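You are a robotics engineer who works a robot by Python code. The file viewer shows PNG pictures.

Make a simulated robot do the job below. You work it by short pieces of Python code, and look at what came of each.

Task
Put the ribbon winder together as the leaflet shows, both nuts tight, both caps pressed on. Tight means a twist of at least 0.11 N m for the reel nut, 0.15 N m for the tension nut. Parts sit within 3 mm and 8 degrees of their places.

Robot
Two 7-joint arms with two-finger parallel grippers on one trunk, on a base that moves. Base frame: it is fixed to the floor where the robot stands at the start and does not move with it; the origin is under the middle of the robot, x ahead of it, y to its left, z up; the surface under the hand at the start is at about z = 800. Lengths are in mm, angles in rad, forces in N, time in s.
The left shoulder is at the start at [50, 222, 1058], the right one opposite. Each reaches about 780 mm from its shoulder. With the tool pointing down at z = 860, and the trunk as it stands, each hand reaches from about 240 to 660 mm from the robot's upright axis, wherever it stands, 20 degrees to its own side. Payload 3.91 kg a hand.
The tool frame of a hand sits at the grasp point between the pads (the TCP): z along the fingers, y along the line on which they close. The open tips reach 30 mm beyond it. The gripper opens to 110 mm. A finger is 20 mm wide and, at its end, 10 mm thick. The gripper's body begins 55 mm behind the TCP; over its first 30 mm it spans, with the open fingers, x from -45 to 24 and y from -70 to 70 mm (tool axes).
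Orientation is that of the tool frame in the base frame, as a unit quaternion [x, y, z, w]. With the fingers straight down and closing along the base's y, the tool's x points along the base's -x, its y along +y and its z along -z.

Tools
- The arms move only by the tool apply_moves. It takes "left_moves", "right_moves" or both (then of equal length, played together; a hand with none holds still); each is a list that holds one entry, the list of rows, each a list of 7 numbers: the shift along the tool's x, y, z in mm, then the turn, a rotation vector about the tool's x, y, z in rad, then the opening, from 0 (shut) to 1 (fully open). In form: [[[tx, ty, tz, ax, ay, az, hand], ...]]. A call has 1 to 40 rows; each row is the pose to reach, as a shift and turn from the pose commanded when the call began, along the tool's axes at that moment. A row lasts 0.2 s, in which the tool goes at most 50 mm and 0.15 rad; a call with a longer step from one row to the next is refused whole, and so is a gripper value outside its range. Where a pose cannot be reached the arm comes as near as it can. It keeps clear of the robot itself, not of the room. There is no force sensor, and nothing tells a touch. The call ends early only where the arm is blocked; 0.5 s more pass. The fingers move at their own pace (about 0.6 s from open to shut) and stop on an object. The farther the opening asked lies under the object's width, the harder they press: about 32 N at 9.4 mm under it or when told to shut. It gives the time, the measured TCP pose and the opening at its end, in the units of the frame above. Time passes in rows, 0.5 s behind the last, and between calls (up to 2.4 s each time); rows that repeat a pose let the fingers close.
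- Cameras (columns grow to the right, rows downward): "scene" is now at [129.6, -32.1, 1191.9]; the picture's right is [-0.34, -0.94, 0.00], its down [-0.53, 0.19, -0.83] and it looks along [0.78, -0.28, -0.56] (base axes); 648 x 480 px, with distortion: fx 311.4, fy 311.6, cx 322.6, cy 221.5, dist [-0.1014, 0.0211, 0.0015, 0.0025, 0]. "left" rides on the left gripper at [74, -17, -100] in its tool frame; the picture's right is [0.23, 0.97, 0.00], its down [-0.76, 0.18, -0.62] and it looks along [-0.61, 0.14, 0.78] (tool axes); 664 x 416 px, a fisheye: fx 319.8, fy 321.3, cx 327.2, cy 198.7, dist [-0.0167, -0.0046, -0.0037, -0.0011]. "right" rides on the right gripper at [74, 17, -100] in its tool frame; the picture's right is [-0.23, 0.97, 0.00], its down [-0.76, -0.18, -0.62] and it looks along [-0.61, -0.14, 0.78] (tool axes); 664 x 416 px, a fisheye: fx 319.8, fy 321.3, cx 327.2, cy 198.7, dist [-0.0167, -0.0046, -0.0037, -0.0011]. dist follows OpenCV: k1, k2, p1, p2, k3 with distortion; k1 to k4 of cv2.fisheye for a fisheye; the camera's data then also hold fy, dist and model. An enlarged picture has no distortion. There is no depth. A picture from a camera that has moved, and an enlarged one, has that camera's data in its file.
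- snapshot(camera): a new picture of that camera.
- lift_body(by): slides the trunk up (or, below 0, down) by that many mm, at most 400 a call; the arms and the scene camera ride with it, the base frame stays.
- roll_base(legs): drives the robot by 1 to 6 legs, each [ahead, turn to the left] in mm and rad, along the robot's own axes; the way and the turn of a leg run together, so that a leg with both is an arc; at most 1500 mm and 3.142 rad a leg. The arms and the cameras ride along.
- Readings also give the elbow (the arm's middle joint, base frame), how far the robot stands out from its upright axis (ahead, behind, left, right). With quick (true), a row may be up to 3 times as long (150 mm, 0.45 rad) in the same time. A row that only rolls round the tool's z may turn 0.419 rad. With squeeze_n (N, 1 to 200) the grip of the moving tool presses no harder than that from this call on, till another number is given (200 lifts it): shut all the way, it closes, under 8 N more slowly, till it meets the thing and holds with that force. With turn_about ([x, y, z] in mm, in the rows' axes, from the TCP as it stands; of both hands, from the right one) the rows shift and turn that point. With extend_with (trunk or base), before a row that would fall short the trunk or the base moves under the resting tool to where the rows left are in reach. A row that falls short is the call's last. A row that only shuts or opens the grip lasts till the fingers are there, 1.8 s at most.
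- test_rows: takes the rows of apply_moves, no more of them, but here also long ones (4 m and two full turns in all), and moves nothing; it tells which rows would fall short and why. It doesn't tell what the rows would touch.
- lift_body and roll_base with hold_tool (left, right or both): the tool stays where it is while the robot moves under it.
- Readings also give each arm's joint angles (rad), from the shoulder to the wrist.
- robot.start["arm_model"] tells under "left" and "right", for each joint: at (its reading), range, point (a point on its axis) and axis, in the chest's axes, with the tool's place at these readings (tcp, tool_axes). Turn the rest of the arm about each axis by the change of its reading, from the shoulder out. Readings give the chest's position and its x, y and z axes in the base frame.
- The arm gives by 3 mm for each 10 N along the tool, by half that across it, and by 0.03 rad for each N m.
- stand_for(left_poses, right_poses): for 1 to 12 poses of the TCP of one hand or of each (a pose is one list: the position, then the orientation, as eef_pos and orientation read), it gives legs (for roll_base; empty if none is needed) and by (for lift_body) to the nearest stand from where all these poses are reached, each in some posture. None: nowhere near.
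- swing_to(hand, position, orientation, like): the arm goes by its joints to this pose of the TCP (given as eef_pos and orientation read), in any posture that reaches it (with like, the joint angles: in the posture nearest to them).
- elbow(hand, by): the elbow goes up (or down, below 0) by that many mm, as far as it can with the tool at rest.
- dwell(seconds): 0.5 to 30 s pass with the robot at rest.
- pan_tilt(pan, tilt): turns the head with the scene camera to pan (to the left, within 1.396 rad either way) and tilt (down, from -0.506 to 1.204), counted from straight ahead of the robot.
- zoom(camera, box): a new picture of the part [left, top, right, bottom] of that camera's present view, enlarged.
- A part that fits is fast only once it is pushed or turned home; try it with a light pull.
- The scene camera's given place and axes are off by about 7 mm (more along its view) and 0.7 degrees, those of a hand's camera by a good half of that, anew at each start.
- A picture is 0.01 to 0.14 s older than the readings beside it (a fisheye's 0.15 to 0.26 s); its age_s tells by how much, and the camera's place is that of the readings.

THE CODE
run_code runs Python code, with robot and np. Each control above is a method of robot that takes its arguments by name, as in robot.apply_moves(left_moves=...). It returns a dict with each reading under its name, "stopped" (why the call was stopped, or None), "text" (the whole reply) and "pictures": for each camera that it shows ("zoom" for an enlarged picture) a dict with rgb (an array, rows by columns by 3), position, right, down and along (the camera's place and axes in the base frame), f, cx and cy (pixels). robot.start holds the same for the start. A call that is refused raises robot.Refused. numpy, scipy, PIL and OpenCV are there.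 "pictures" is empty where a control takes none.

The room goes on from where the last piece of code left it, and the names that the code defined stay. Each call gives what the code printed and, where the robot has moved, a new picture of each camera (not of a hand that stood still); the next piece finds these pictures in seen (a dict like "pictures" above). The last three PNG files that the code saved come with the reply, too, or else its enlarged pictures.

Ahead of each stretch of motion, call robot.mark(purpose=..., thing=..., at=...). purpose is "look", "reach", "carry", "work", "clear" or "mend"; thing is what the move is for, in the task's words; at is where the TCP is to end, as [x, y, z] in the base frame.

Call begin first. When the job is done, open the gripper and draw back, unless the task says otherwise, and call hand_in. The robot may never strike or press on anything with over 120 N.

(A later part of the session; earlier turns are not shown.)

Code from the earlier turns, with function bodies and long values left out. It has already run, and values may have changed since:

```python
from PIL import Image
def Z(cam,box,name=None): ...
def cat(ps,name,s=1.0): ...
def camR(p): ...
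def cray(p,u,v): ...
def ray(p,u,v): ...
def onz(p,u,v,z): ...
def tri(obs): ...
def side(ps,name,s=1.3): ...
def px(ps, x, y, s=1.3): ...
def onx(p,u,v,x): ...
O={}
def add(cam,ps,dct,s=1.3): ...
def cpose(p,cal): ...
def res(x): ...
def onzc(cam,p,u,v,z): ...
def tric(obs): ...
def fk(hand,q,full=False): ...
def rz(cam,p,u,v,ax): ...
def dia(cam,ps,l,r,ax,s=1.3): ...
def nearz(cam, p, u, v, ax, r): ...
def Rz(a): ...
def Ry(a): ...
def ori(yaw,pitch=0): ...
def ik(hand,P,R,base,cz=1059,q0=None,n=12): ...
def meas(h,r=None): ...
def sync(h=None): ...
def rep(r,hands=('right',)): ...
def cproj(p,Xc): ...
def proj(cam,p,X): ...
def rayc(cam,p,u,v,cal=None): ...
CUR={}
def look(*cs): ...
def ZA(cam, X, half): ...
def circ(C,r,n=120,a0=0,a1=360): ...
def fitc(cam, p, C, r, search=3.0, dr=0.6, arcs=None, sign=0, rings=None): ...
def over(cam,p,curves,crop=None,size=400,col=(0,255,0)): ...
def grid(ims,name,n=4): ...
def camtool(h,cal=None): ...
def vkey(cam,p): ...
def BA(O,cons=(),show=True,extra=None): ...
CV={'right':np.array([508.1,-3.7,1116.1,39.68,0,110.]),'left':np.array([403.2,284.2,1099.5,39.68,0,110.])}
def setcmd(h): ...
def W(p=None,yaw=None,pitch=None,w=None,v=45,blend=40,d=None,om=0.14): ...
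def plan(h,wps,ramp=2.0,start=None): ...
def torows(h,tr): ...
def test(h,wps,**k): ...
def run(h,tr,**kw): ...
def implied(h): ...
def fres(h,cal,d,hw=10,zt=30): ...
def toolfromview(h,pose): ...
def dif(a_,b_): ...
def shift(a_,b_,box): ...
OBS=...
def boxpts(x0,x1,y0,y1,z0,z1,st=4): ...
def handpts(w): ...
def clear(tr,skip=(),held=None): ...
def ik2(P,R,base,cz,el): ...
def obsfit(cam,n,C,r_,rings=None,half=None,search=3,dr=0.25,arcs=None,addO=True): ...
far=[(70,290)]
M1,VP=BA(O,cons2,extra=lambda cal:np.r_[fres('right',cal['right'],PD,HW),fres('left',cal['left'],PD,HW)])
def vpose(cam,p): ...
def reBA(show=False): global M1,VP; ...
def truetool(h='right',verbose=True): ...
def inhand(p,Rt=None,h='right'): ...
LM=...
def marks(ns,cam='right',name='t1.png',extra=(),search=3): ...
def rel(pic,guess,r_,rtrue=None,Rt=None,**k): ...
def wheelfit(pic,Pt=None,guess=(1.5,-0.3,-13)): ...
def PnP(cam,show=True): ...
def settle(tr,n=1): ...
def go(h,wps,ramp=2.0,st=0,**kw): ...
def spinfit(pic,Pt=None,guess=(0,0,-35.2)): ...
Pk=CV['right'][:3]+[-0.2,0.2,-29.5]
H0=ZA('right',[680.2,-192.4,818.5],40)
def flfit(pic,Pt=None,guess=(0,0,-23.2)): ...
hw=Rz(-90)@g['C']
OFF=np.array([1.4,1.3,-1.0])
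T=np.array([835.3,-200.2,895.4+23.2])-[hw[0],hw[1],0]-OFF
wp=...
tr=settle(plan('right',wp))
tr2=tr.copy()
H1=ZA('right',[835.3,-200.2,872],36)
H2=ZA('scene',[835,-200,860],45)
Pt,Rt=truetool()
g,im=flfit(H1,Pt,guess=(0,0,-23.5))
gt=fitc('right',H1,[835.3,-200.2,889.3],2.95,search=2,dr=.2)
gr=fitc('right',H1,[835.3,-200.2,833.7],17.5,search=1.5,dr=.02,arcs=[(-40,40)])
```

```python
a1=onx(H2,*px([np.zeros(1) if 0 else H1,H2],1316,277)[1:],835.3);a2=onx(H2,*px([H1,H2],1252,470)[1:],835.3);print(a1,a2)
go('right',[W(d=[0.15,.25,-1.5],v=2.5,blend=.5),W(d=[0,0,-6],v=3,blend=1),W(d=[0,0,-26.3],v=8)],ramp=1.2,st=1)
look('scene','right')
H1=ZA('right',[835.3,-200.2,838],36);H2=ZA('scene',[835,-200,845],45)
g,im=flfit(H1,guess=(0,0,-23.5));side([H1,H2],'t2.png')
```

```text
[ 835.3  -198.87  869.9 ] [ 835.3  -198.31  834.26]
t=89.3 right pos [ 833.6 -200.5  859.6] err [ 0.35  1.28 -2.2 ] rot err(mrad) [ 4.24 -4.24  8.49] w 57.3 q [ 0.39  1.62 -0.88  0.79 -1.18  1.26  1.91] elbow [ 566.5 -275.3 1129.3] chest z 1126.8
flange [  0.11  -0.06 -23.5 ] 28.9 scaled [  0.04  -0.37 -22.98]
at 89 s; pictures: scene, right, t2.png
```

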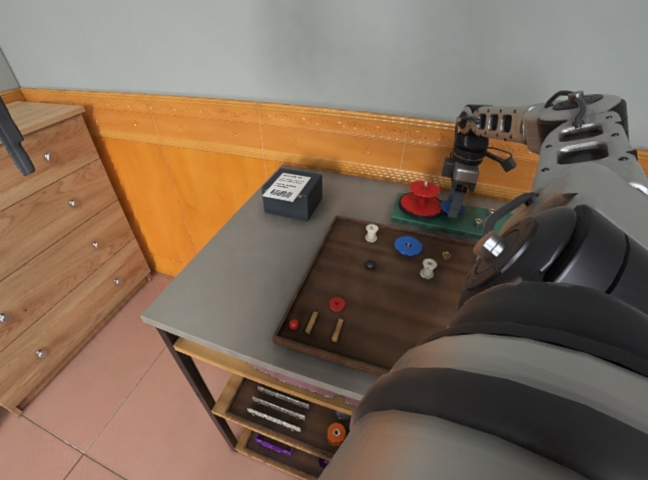

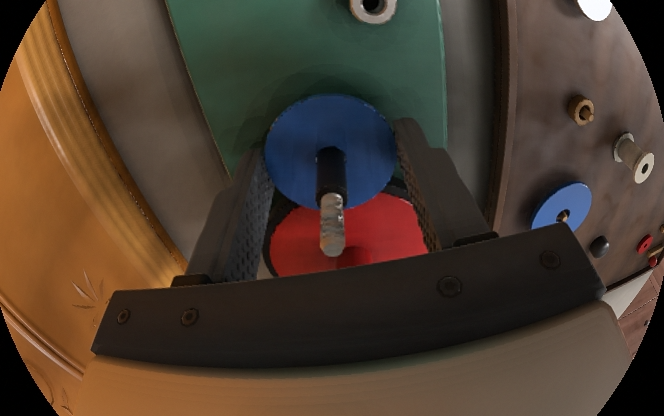

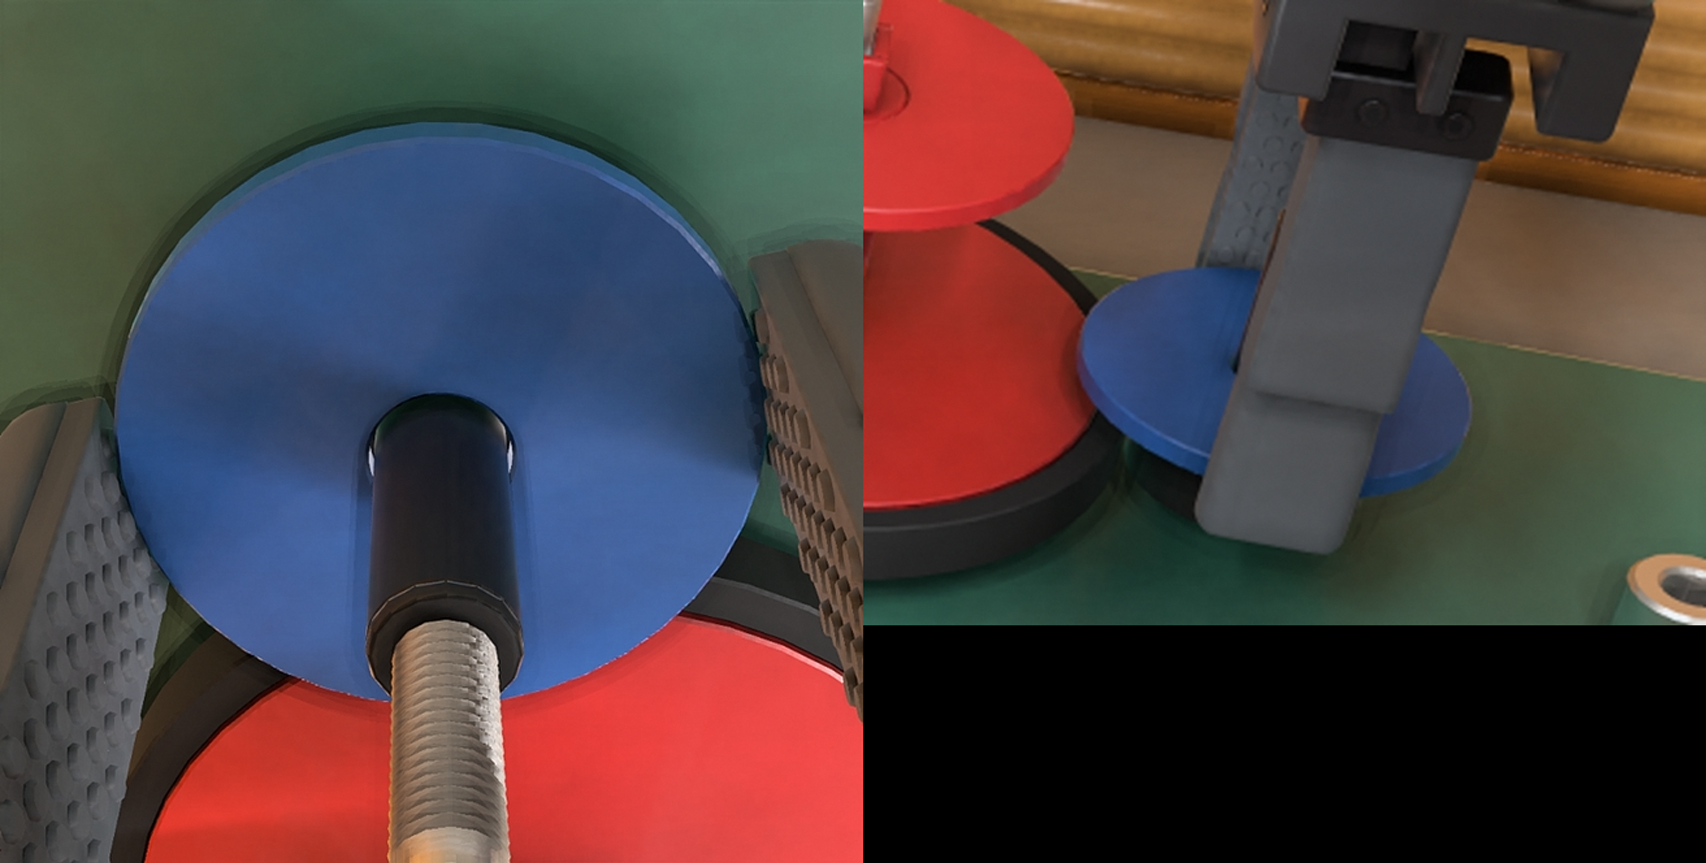

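```python
robot.mark(purpose='clear',thing='first blue flange',at=[835,-200,935])
go('right',[W(w=67)],ramp=0)
OBS['fl1']=(835.3,-200,29,837.2)
OFF=np.array([1.5,0.3,-1.5])
T=M1['core']+[0,0,50]-OFF
robot.mark(purpose='reach',thing='brown reel core',at=(T-[0,0,41]).tolist())
wp=[W(d=[0,0,80],v=35,blend=14),W(T+[30,10,50],w=44,blend=35),W(T,v=25)]
tr=settle(plan('right',wp));clear(tr);test('right',wp+[W(T-[0,0,42])]);run('right',tr)
look('scene','right')
fs=marks(['core','rollR','nut1','felt']);PnP('right');Pt,Rt=truetool()
g=fitc('right',fs[0]['p'],M1['core'],6.4,search=1,rings=[(14.9,0,far)]);print(g['C'],g['r'])
```

```text
t=90.2 right pos [ 833.4 -200.3  859.5] err [ 0.15  1.48 -2.3 ] rot err(mrad) [ 4.24 -4.24  8.49] w 67.2 q [ 0.39  1.62 -0.88  0.79 -1.18  1.26  1.91] elbow [ 565.6 -278.9 1129.4] chest z 1126.8
clearance [('fl1', 3.3), ('spindle', 14.8), ('spindleT', 17.9), ('wheel', 19.2), ('core', 20.8)]
13 rows
every row is in reach
t=93.3 right pos [ 554.8 -292.7  881.7] err [ 2.03 -0.05 -2.61] rot err(mrad) [ 4.24 -1.41  5.66] w 44.4 q [ 0.63  2.51 -1.71  2.22 -1.23  0.58  2.26] elbow [ 414.9 -383.1 1308.2] chest z 1127.1
right core [ 554.24 -292.53  832.81] r 6.364 s 4.71
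right rollR [ 620.78 -157.05  836.39] r 4.55 s 0.55
right nut1 [ 475.33 -269.28  822.1 ] r 4.371 s 8.1
right felt [488.65  -6.59 812.64] r 3.464 s 0.78
PnP shift [-0.4   0.63  0.45] [-3.98 -1.14 -1.02] {'felt': 2.59, 'nut1': 0.23, 'core': 0.18, 'rollR': 2.05}
true tool [ 554.7  -291.7   881.42] minus cmd [ 1.92  0.95 -2.89] rot mrad [-3.58 -1.27  5.71]
[ 554.09 -292.39  832.81] 6.3651194469348855
at 93 s; pictures: scene, right, t1.png
```

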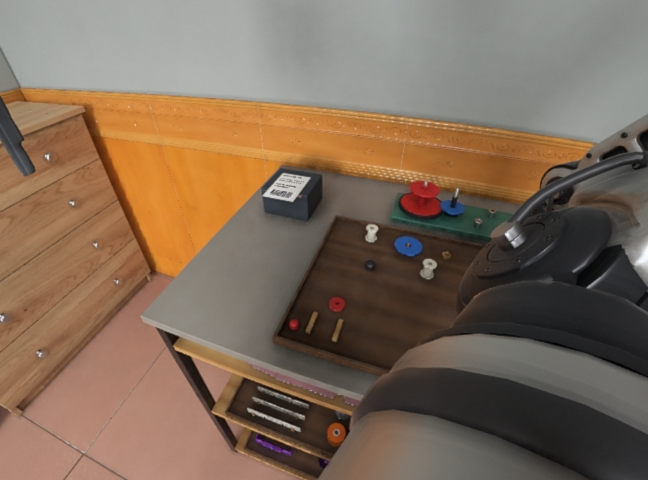

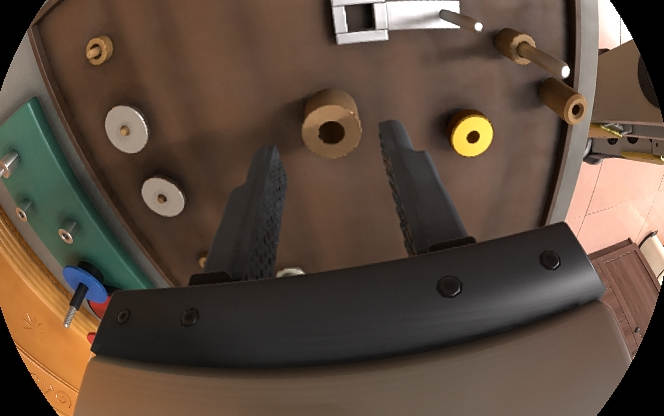

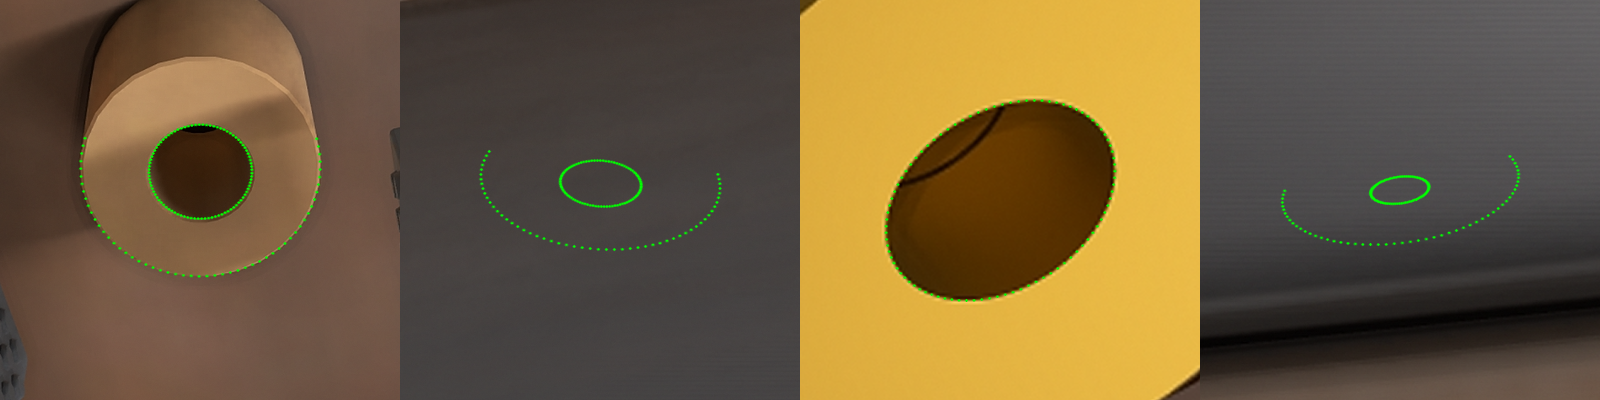

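```python
O['rollR'].pop();O['felt'].pop();PnP('right');Pt,Rt=truetool()
CK=Z('right',[325,0,495,50]);CK['_pose']=vpose('right',CUR['right']);Image.fromarray(CK['rgb']).save('ck.png')
def marks(ns,cam='right',name='t1.png',extra=(),search=3,smin=2.3):
    fs=[]
    for n in ns:
        uv=proj(cam,CUR[cam],M1[n])[0];H_,W_=CUR[cam]['rgb'].shape[:2]
        if not(8<uv[0]<W_-8 and 8<uv[1]<H_-8): print(n,'out of view');continue
        ft=obsfit(cam,n,M1[n],LM[n][0],LM[n][1],search=search,dr=0.15)
        if ft['s']<smin: O[n].pop();print(n,'rejected')
        fs.append(ft)
    if fs or extra: grid([x['im'] for x in fs]+list(extra),name)
    return fs
Pk=CV['right'][:3]+[M1['core'][0]-Pt[0],M1['core'][1]-Pt[1],842.5-Pt[2]];print(Pk-CV['right'][:3])
robot.mark(purpose='reach',thing='brown reel core',at=Pk.tolist())
go('right',[W(Pk,w=39,v=14)],ramp=1.5)
go('right',[W(w=0)],ramp=0,squeeze_n=25)
look('right');H0=ZA('right',M1['core'],30)
def corefit(pic,Pt=None,guess=(0,0,-9.7)):
    q=inhand(pic) if Pt is None else pic;b_=np.array(guess)+(0 if Pt is None else Pt)
    g=fitc('right',q,b_,14.82,search=2,dr=.4,arcs=[(125,235)],rings=[(6.365,0,None)]);o=vpose('right',q)[0];C=o+(g['C']-o)*14.82/g['r']
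    print('core',g['C'],round(g['r'],2),'scaled',C);return g,over('right',q,g['draw'],size=600)
g,im=corefit(H0)
del OBS['core'];OFF=np.array([1.9,1.6,-1.0])
T=np.array([835.3,-200.0,889.3+3+25.6+9.7])-[g['C'][0],g['C'][1],0]-OFF
robot.mark(purpose='carry',thing='brown reel core',at=[T[0],T[1],873])
wp=[W(d=[0,0,75],v=30,blend=40),W(T+[-70,-15,24],v=38,blend=30),W(T+[0,0,14],v=25,blend=10),W(T,v=8)]
tr=settle(plan('right',wp));tr2=tr.copy();tr2[:,5]=30
clear(tr2,held=np.vstack([circ([0,0,35.3],r_,40) for r_ in (3,7,15)]));test('right',wp+[W(T-[0,0,60])]);run('right',tr)
look('scene','right')
H1=ZA('right',[835.3,-200.2,905],42);H2=ZA('scene',[835,-200,885],45);side([H1,H2],'t2.png')
fs=marks(['s1','rollR','felt']);PnP('right');Pt,Rt=truetool();g,im=corefit(H1,Pt)
```

```text
PnP shift [-0.01 -0.14  0.63] [-0.35 -0.63  1.78] {'nut1': 0.06, 'core': 0.04}
true tool [ 554.84 -292.09  881.84] minus cmd [ 2.07  0.56 -2.47] rot mrad [ 0.05 -0.77  8.51]
[ -0.57  -0.26 -39.34]
t=94.6 right pos [ 554.3 -293.8  844.3] err [ 2.1  -0.89 -0.67] rot err(mrad) [ 4.24 -1.41  5.66] w 40.3 q [ 0.61  2.37 -1.79  2.18 -1.36  0.46  2.37] elbow [ 449.2 -375.8 1290.4] chest z 1128.2
t=95.6 right pos [ 554.4 -293.9  844.4] err [ 2.2  -0.99 -0.57] rot err(mrad) [ 4.24 -1.41  5.66] w 27.9 q [ 0.61  2.37 -1.79  2.18 -1.36  0.46  2.37] elbow [ 449.2 -375.8 1290.4] chest z 1128.1
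core [-0.12  0.65 -9.7 ] 14.73 scaled [ -0.03   1.09 -10.34]
clearance [('spindleT', 3.3), ('wheelU', 31.2), ('nut1', 39.0), ('cpin', 48.3), ('wheelS', 52.9)]
16 rows
every row is in reach
t=98.9 right pos [ 833.7 -200.1  929.1] err [0.18 2.15 0.5 ] rot err(mrad) [ 4.24 -1.41  5.66] w 27.9 q [ 0.3   1.73 -0.7   0.83 -1.18  1.38  1.93] elbow [ 562.1 -284.9 1164.6] chest z 1127.7
s1 out of view
right rollR [ 622.08 -157.09  836.39] r 4.354 s 7.15
right felt [496.96 -10.36 812.64] r 3.396 s 5.19
PnP shift [-1.54 -0.26  0.95] [0.32 1.56 2.74] {'felt': 0.17, 'rollR': 0.05}
true tool [ 834.12 -200.28  928.85] minus cmd [0.6  1.98 0.25] rot mrad [2.69 0.4  7.05]
core [ 834.01 -199.73  919.15] 14.65 scaled [ 834.17 -198.91  917.95]
at 99 s; pictures: scene, right, ck.png, t2.png, t1.png
```

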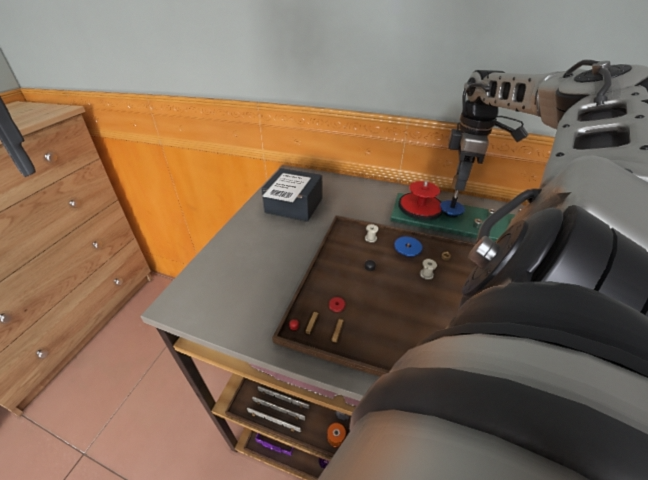

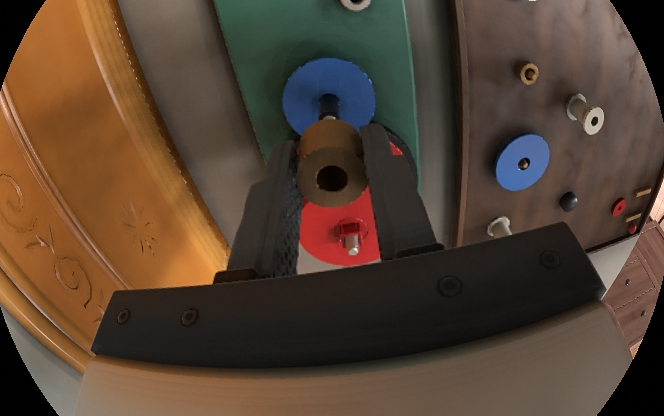

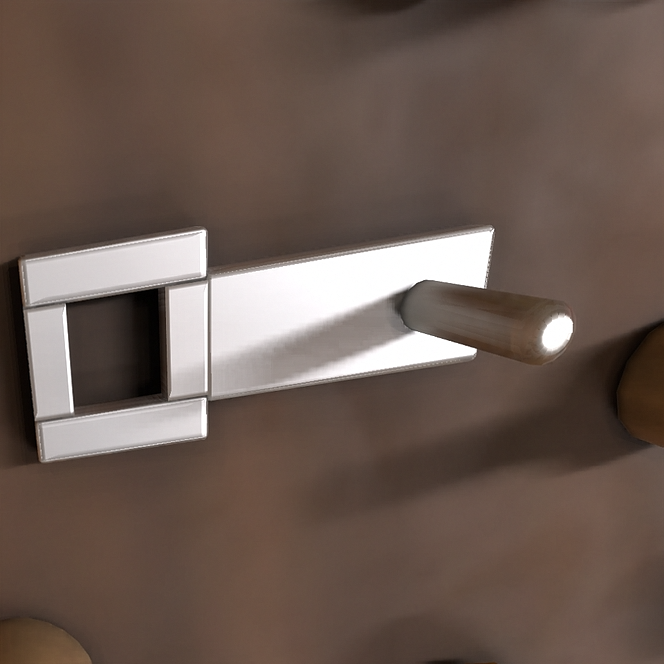

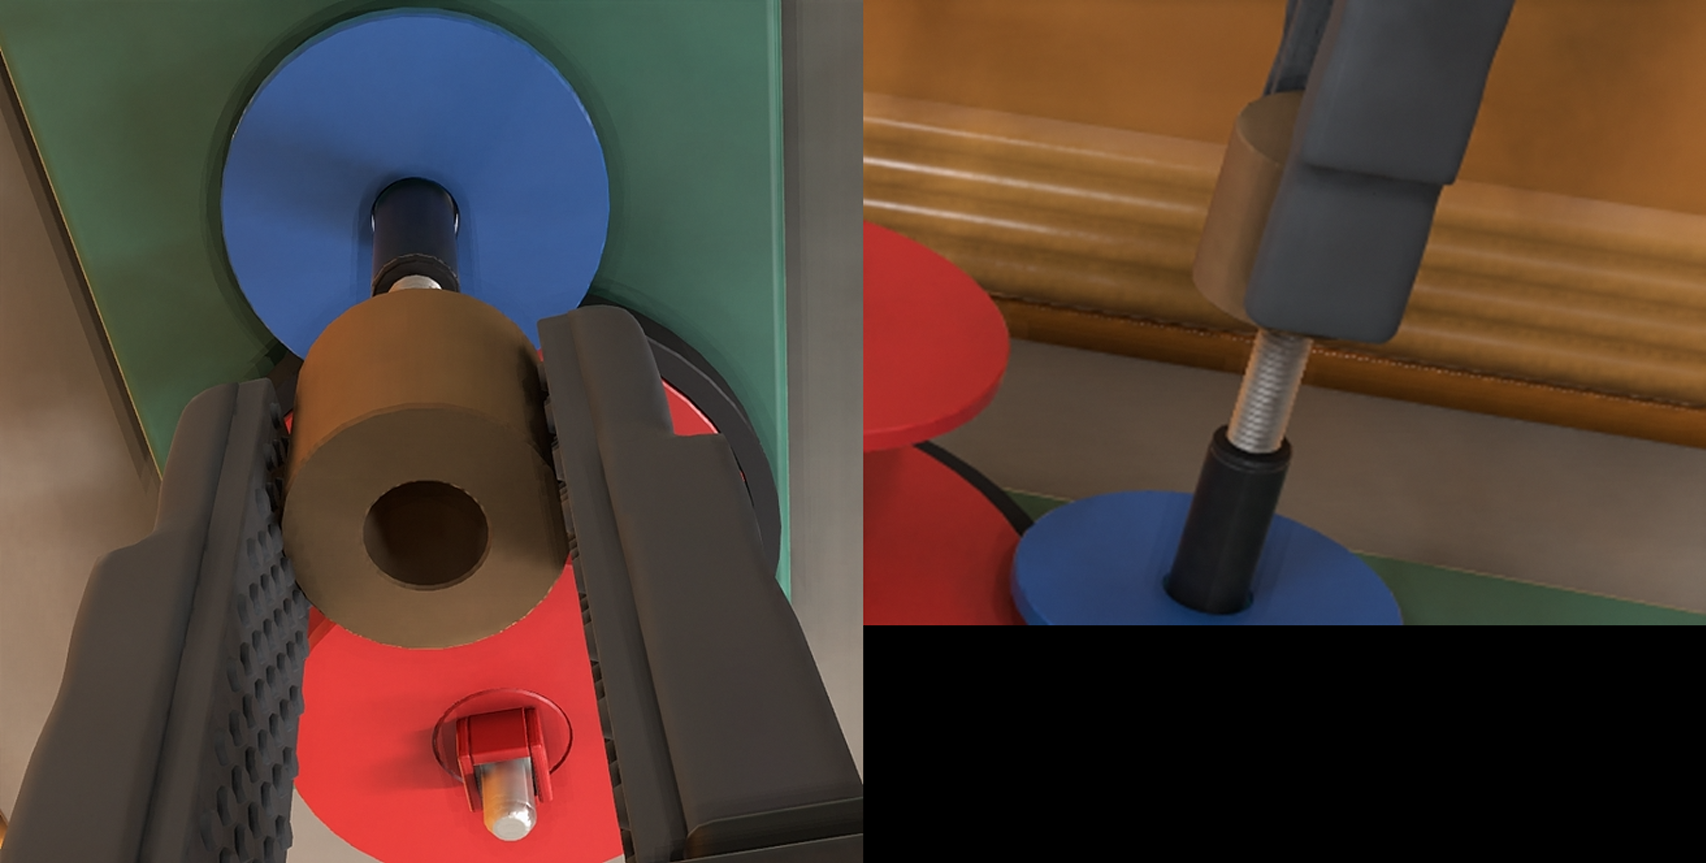

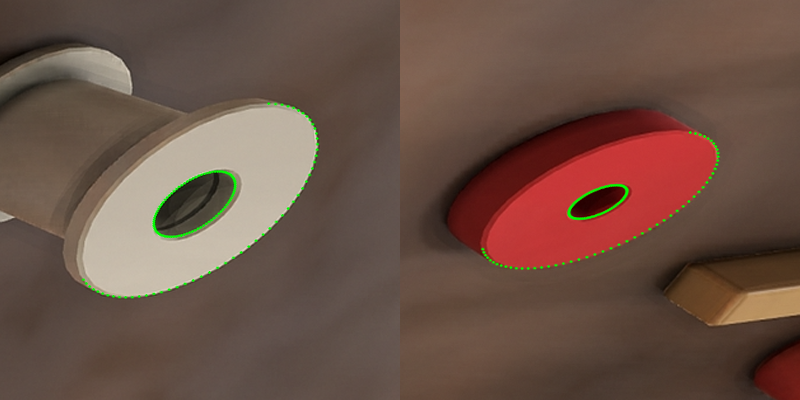

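```python
O['p1t'].append(('right',)+px([H1,H2],512,826)+(0.0005,))
PnP('right');Pt,Rt=truetool();g,im=corefit(H1,Pt,guess=(0,0.8,-10.3))
gf=fitc('right',H1,[835.3,-200,837.2],28.77,search=2,dr=.5,arcs=[(60,120),(240,300)],rings=[(6.68,0,[(-60,60)])]);print('flange',gf['C'],gf['r'])
gs=fitc('right',H1,[835.3,-200,862.5],5.75,search=1.5,dr=.02,arcs=[(-60,60)]);print('shaft',gs['C'])
Image.fromarray(over('right',H1,g['draw']+gf['draw']+gs['draw'],size=900)).save('t1.png')
for uv in [(1195,270),(1233,130),(1241,385),(1299,392),(1212,445),(1290,452)]: print(onx(H2,*px([H1,H2],*uv)[1:],835.3))
```

```text
PnP shift [-0.66 -0.64  1.49] [-0.56  2.36  2.46] {'felt': 0.28, 'rollR': 0.14, 'p1t': 0.04}
true tool [ 834.94 -200.74  929.32] minus cmd [1.42 1.51 0.72] rot mrad [1.81 1.2  6.77]
core [ 834.91 -199.8   919.02] 14.73 scaled [ 834.99 -199.36  918.36]
flange [ 835.27 -200.26  837.2 ] 29.036067125750503
shaft [ 835.41 -199.65  862.5 ]
[ 835.3  -183.05  893.58]
[ 835.3  -182.63  917.28]
[ 835.3  -194.04  875.47]
[ 835.3  -202.26  875.83]
[ 835.3  -192.57  864.37]
[ 835.3  -203.62  865.33]
at 99 s; pictures: t1.png
```

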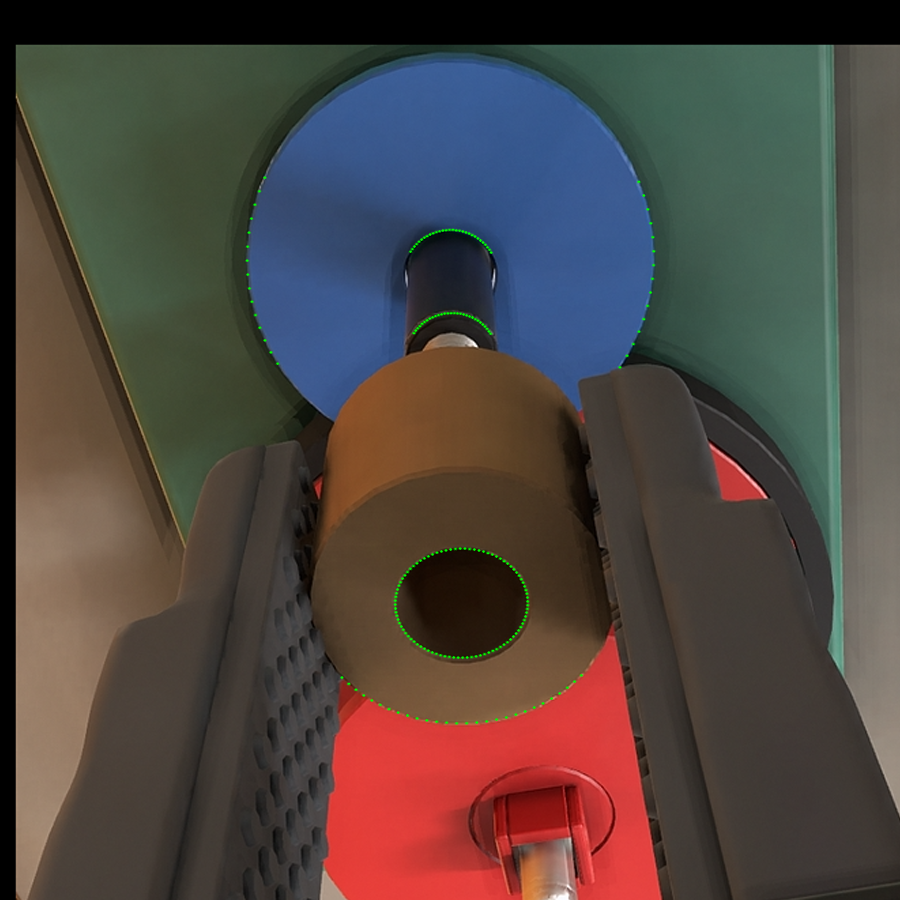

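```python
go('right',[W(d=[.4,-.4,-6],v=6,blend=2),W(d=[0,0,-20],v=10,blend=2),W(d=[0,0,-7],v=3,blend=1),W(d=[0,0,-23],v=8)],ramp=1.2,st=1)
look('scene','right')
H1=ZA('right',[835.3,-200.2,855],42);H2=ZA('scene',[835,-200,860],45);side([H1,H2],'t2.png')
g,im=corefit(H1,guess=(0,0.8,-10.3))
```

```text
t=101.2 right pos [ 835.  -202.8  874.3] err [ 1.08 -0.15  1.7 ] rot err(mrad) [ 5.66 -2.83  5.66] w 27.9 q [ 0.28  1.64 -0.76  0.79 -1.17  1.28  1.91] elbow [ 570.  -280.7 1138.5] chest z 1127.8
core [ -0.16   0.87 -10.3 ] 15.02 scaled [-0.35 -0.08 -8.91]
at 101 s; pictures: scene, right, t2.png
```

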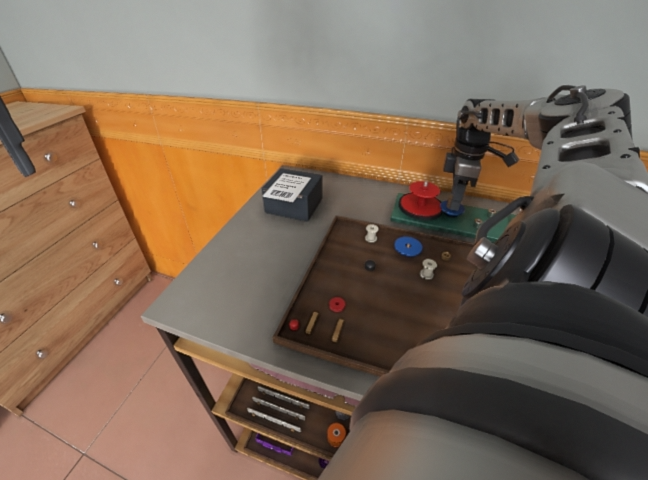

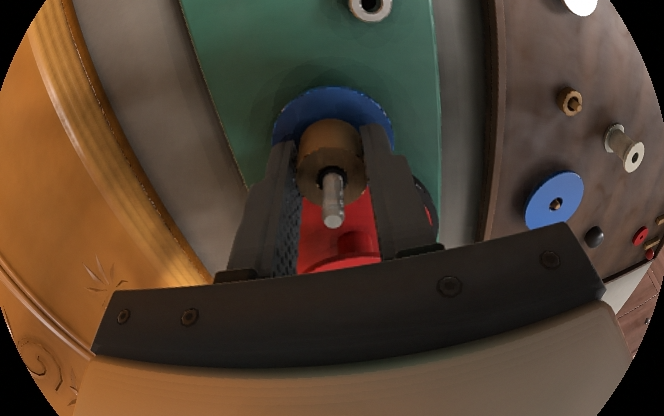

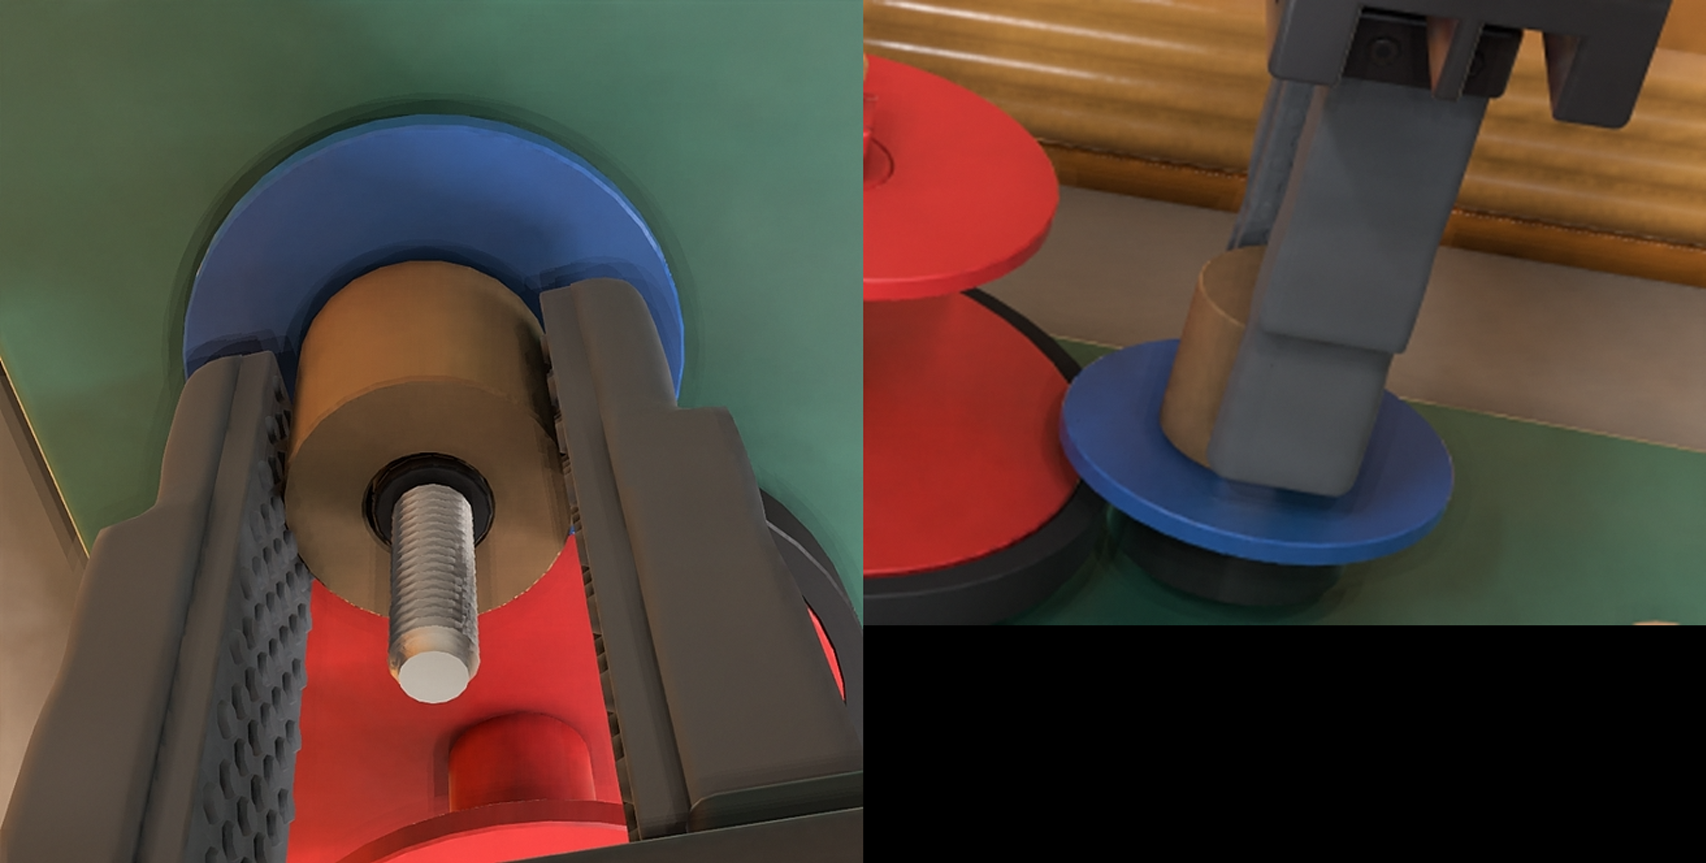

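```python
robot.mark(purpose='clear',thing='brown reel core',at=[835,-200,935])
go('right',[W(w=38)],ramp=0)
OBS['core']=(835.3,-200,15,863)
OFF=np.array([1.5,0.8,-1.0])
T=np.array([681,-112.2,868])-OFF
robot.mark(purpose='reach',thing='second blue flange',at=(T-[0,0,26]).tolist())
wp=[W(d=[0,0,66],v=35,blend=14),W([740,-175,935],w=66,blend=40),W(T+[0,0,25],blend=20),W(T,v=25)]
tr=settle(plan('right',wp));clear(tr);test('right',wp+[W(T-[0,0,27])]);run('right',tr)
look('scene','right')
H1=ZA('right',[681,-112.2,818.3],45)
fs=marks(['rollR','felt','p1t']);PnP('right');Pt,Rt=truetool()
fb=fitc('right',H1,[681,-112.2,818.3],28.77,arcs=[(75,285)],search=2,dr=.6);print(fb['C'],fb['r'])
H2=ZA('scene',[835,-200,860],50);side([over('right',H1,fb['draw'],size=600),H2],'t2.png')
```

```text
t=101.8 right pos [ 833.6 -202.4  872.2] err [-0.32  0.25 -0.4 ] rot err(mrad) [ 4.24 -1.41  5.66] w 37.8 q [ 0.27  1.64 -0.76  0.79 -1.17  1.28  1.91] elbow [ 570.  -280.7 1138.5] chest z 1127.7
clearance [('core', 2.6), ('spindleT', 8.2), ('fl1', 13.9), ('blue1', 17.0), ('spindle', 17.1)]
10 rows
every row is in reach
t=104.4 right pos [ 678.5 -113.4  870.6] err [-1.  -0.4  1.6] rot err(mrad) [7.07 1.41 1.41] w 65.7 q [ 0.26  1.99 -0.93  1.73 -1.18  0.9   2.56] elbow [ 539.9 -298.1 1230.7] chest z 1126.5
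right rollR [ 620.53 -156.95  836.39] r 4.367 s 6.49
right felt [495.02 -10.27 812.64] r 3.403 s 5.25
right p1t [ 833.56 -126.17  892.7 ] r 2.054 s 2.58
PnP shift [-1.08 -1.04  2.09] [ 0.3   1.53 -3.76] {'felt': 1.31, 'rollR': 0.32, 'p1t': 0.27}
true tool [ 680.75 -113.74  870.26] minus cmd [ 1.25 -0.74  1.26] rot mrad [ 4.15  2.35 -1.  ]
[ 681.86 -112.38  818.3 ] 29.32026433068393
at 104 s; pictures: scene, right, t1.png, t2.png
```

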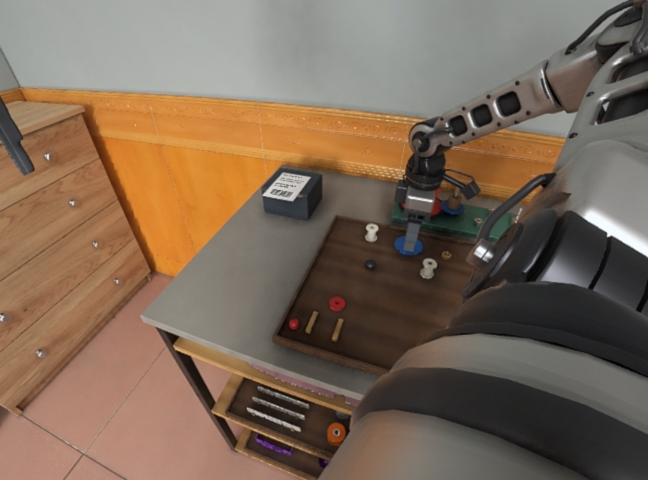

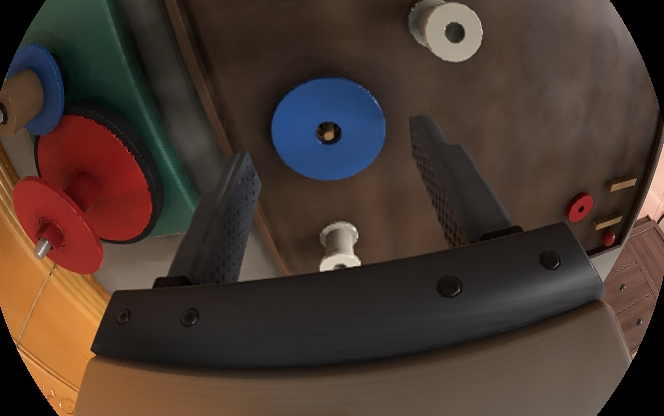

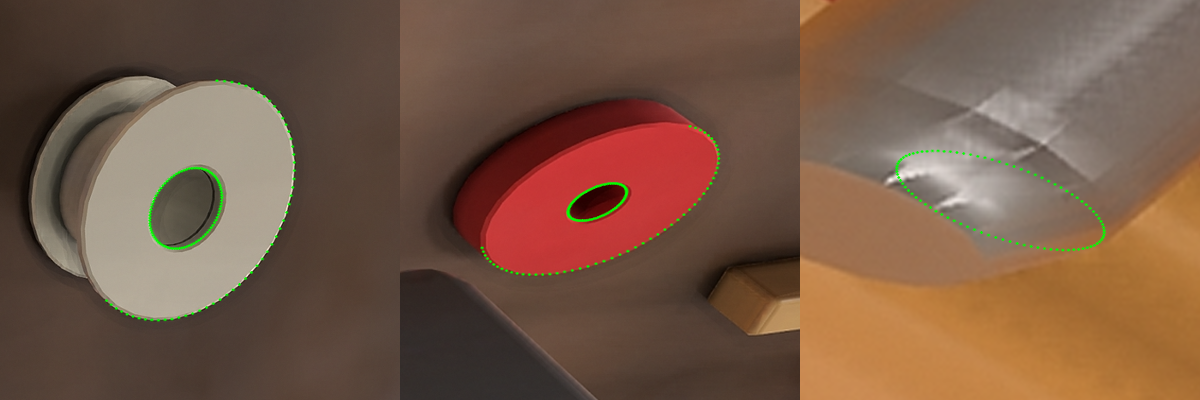

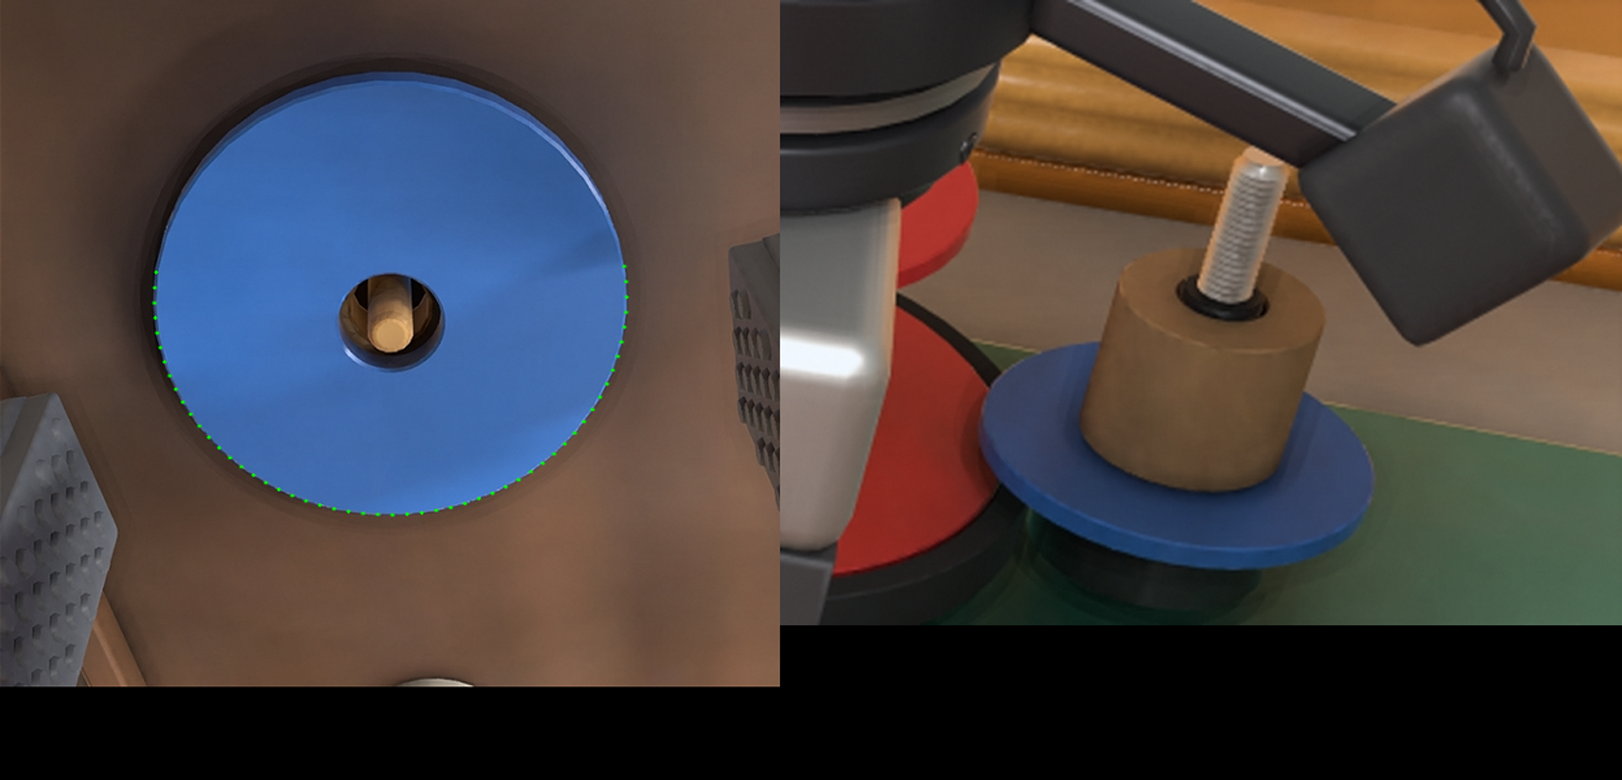

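```python
O['p1t'].pop();PnP('right');Pt,Rt=truetool()
g=rel(H1,[0.5,0.5,-50.5],28.77,rtrue=28.77,arcs=[(75,285)],search=2,dr=.8);print(g['C'],M1['blue1']-Pt)
dl=g['C']-[0,0,-23.3];assert abs(dl[2]+26.5)<2.5
Pk=CV['right'][:3]+dl
robot.mark(purpose='reach',thing='second blue flange',at=Pk.tolist())
go('right',[W(Pk,v=12)],ramp=1.5)
go('right',[W(w=0)],ramp=0,squeeze_n=22)
look('right');H0=ZA('right',[681,-112.2,818.5],40);g,im=flfit(H0)
del OBS['blue1'];OBS['peg1']=(681,-112.2,8,821)
OFF=np.array([1.6,1.5,-0.3])
T=np.array([835.35,-200.0,895.4+23.2])-[g['C'][0],g['C'][1],0]-OFF
robot.mark(purpose='carry',thing='second blue flange',at=[T[0],T[1],889])
wp=[W(d=[0,0,16],v=10,blend=4),W(d=[0,0,55],v=30,blend=30),W(T+[-70,5,24],v=38,blend=30),W(T+[0,0,14],v=25,blend=10),W(T,v=8)]
tr=settle(plan('right',wp));tr2=tr.copy();tr2[:,5]=57.5
clear(tr2,skip=('peg1',),held=np.vstack([circ([0,0,26.6],r_,40) for r_ in (7,18,29)]));run('right',tr)
look('scene','right')
H1=ZA('right',[835.3,-200.2,892],36);H2=ZA('scene',[835,-200,880],45);side([H1,H2],'t2.png')
fs=marks(['rollR','felt']);PnP('right');Pt,Rt=truetool()
g,im=flfit(H1,Pt,guess=(0,0,-23.3))
gt=fitc('right',H1,[835.3,-200.2,889.3],2.95,search=1.5,dr=.05,arcs=[(100,260)]);print('thread',gt['C'])
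```

```text
PnP shift [-1.46 -0.17  0.82] [0.23 0.98 2.06] {'felt': 0.06, 'rollR': 0.01}
true tool [ 680.01 -112.79  868.99] minus cmd [ 0.51  0.21 -0.01] rot mrad [4.07 1.81 4.82]
[  0.96  -0.2  -49.29] [  0.97   0.55 -48.06]
t=105.6 right pos [ 680.4 -113.6  842.5] err [-0.06 -0.4  -0.51] rot err(mrad) [4.24 1.41 1.41] w 65.7 q [ 0.22  1.93 -0.94  1.7  -1.22  0.86  2.58] elbow [ 547.2 -294.3 1211.9] chest z 1126.6
t=106.8 right pos [ 680.4 -113.7  842.2] err [-0.06 -0.5  -0.81] rot err(mrad) [4.24 1.41 1.41] w 57.2 q [ 0.22  1.93 -0.94  1.7  -1.22  0.86  2.58] elbow [ 547.2 -294.3 1211.9] chest z 1126.5
flange [  0.06   0.41 -23.2 ] 28.71 scaled [  0.1    0.56 -23.47]
clearance [('spindleT', 2.3), ('wheelU', 20.7), ('rollR', 25.6), ('core', 28.6), ('wheelS', 38.7)]
t=109.7 right pos [ 834.  -201.3  918.1] err [ 0.31  0.61 -0.8 ] rot err(mrad) [4.24 1.41 1.41] w 57.2 q [ 0.24  1.72 -0.69  0.82 -1.15  1.36  1.92] elbow [ 564.1 -284.8 1159.4] chest z 1126.0
right rollR [ 623.03 -158.41  836.39] r 4.33 s 6.98
right felt [497.92 -12.66 812.64] r 3.378 s 5.09
PnP shift [-1.6   0.06  1.81] [0.51 1.51 0.78] {'felt': 0.03, 'rollR': 0.02}
true tool [ 834.9  -200.41  919.11] minus cmd [1.21 1.5  0.21] rot mrad [3.68 4.2  4.02]
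flange [ 834.86 -199.88  895.81] 28.75 scaled [ 834.86 -199.84  895.75]
thread [ 834.91 -199.97  889.3 ]
at 110 s; pictures: scene, right, t2.png, t1.png
```

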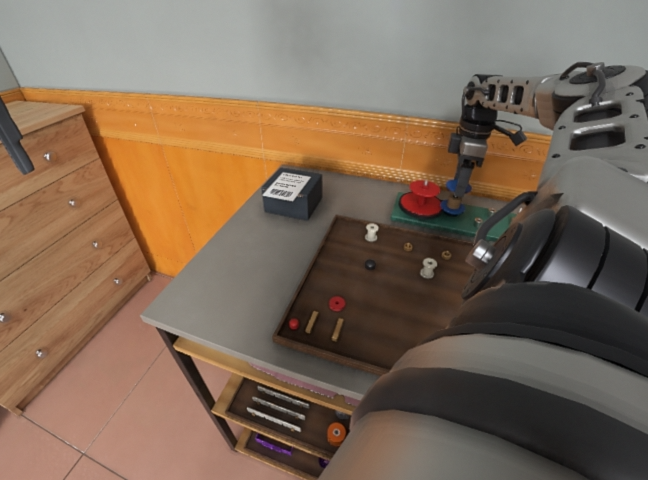

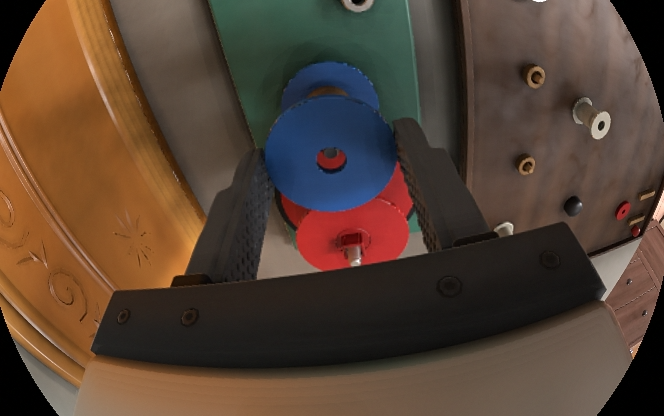

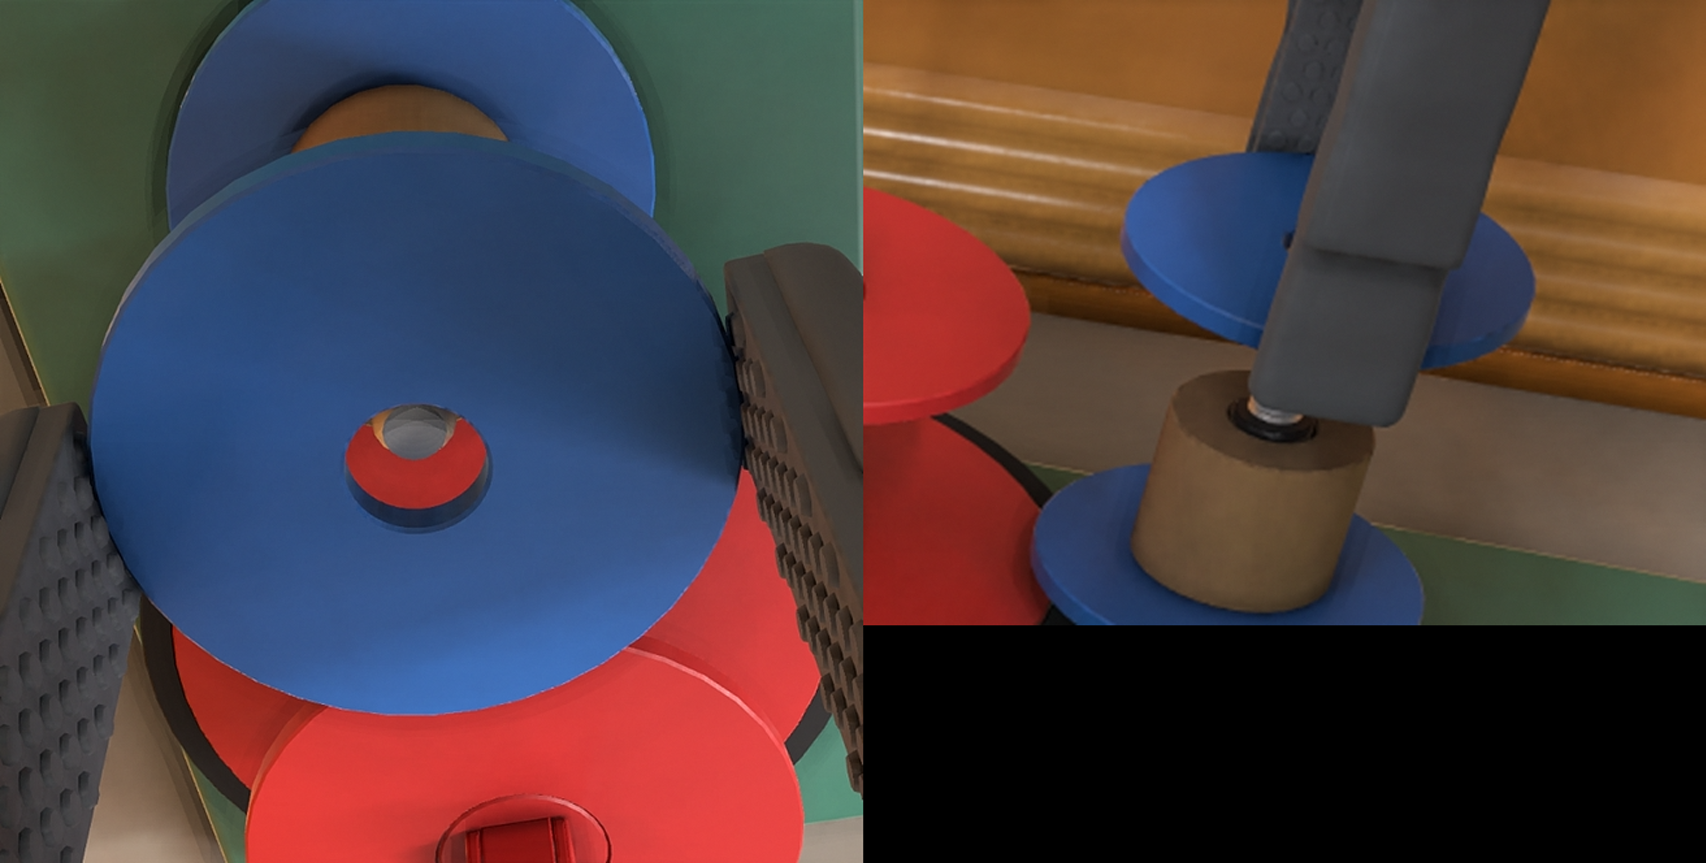

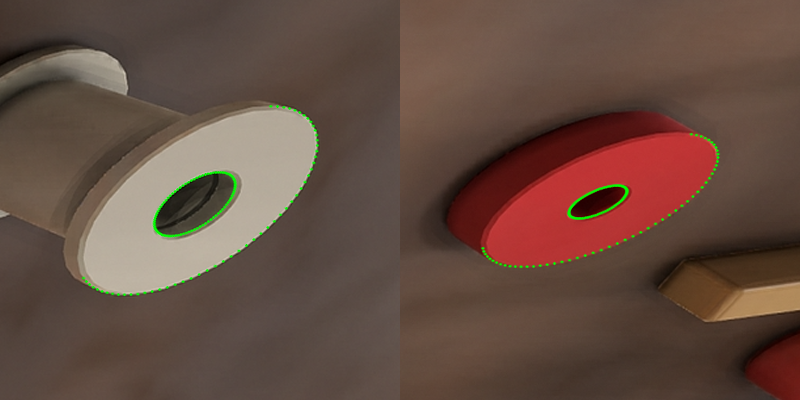

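```python
go('right',[W(d=[.05,-.1,-6],v=6,blend=2),W(d=[0,0,-18],v=10,blend=2),W(d=[0,0,-5.3],v=3)],ramp=1.2,st=0)
robot.mark(purpose='clear',thing='second blue flange',at=[835,-200,950])
go('right',[W(w=67)],ramp=0)
look('scene','right')
H1=ZA('right',[835.3,-200.2,868],40);H2=ZA('scene',[835,-200,860],45);side([H1,H2],'t2.png')
r=robot.lift_body(by=60)
for h in CV: CV[h][2]+=60;setcmd(h)
rep(r);print(r['trunk travel left (down, up)'])
OBS['fl2']=(835.3,-200,29,866.3)
OFF=np.array([1.5,0.3,-0.8])
T=M1['nut1']+[0,0,50]-OFF
wp=[W([600,-235,945],yaw=-170,w=42,blend=50),W(T+[0,0,25],yaw=-135,blend=20),W(T,v=20)]
tr=settle(plan('right',wp));clear(tr);test('right',wp+[W(T-[0,0,31])])
```

```text
t=111.1 right pos [ 835.8 -201.   891. ] err [2.06 1.01 1.4 ] rot err(mrad) [ 7.07 -1.41  1.41] w 57.2 q [ 0.23  1.68 -0.71  0.81 -1.15  1.31  1.92] elbow [ 563.6 -280.9 1148.7] chest z 1126.1
t=112.0 right pos [ 834.4 -201.1  889.7] err [0.66 0.91 0.1 ] rot err(mrad) [7.07 1.41 1.41] w 67.1 q [ 0.23  1.68 -0.71  0.81 -1.15  1.3   1.92] elbow [ 563.6 -280.9 1148.7] chest z 1126.0
t=113.3 right pos [ 834.1 -200.9  948.3] err [ 0.36  1.11 -1.3 ] rot err(mrad) [7.07 1.41 1.41] w 67.1 q [ 0.3   1.67 -0.76  0.81 -1.18  1.31  1.92] elbow [ 564.9 -280.9 1204.5] chest z 1186.4
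[-429.0, 53.0]
clearance [('nut1', 19.8), ('spindleT', 28.7), ('cpin', 36.7), ('handle', 37.0), ('hA', 41.0)]
21 rows
every row is in reach
at 113 s; pictures: scene, right, left, t2.png
```

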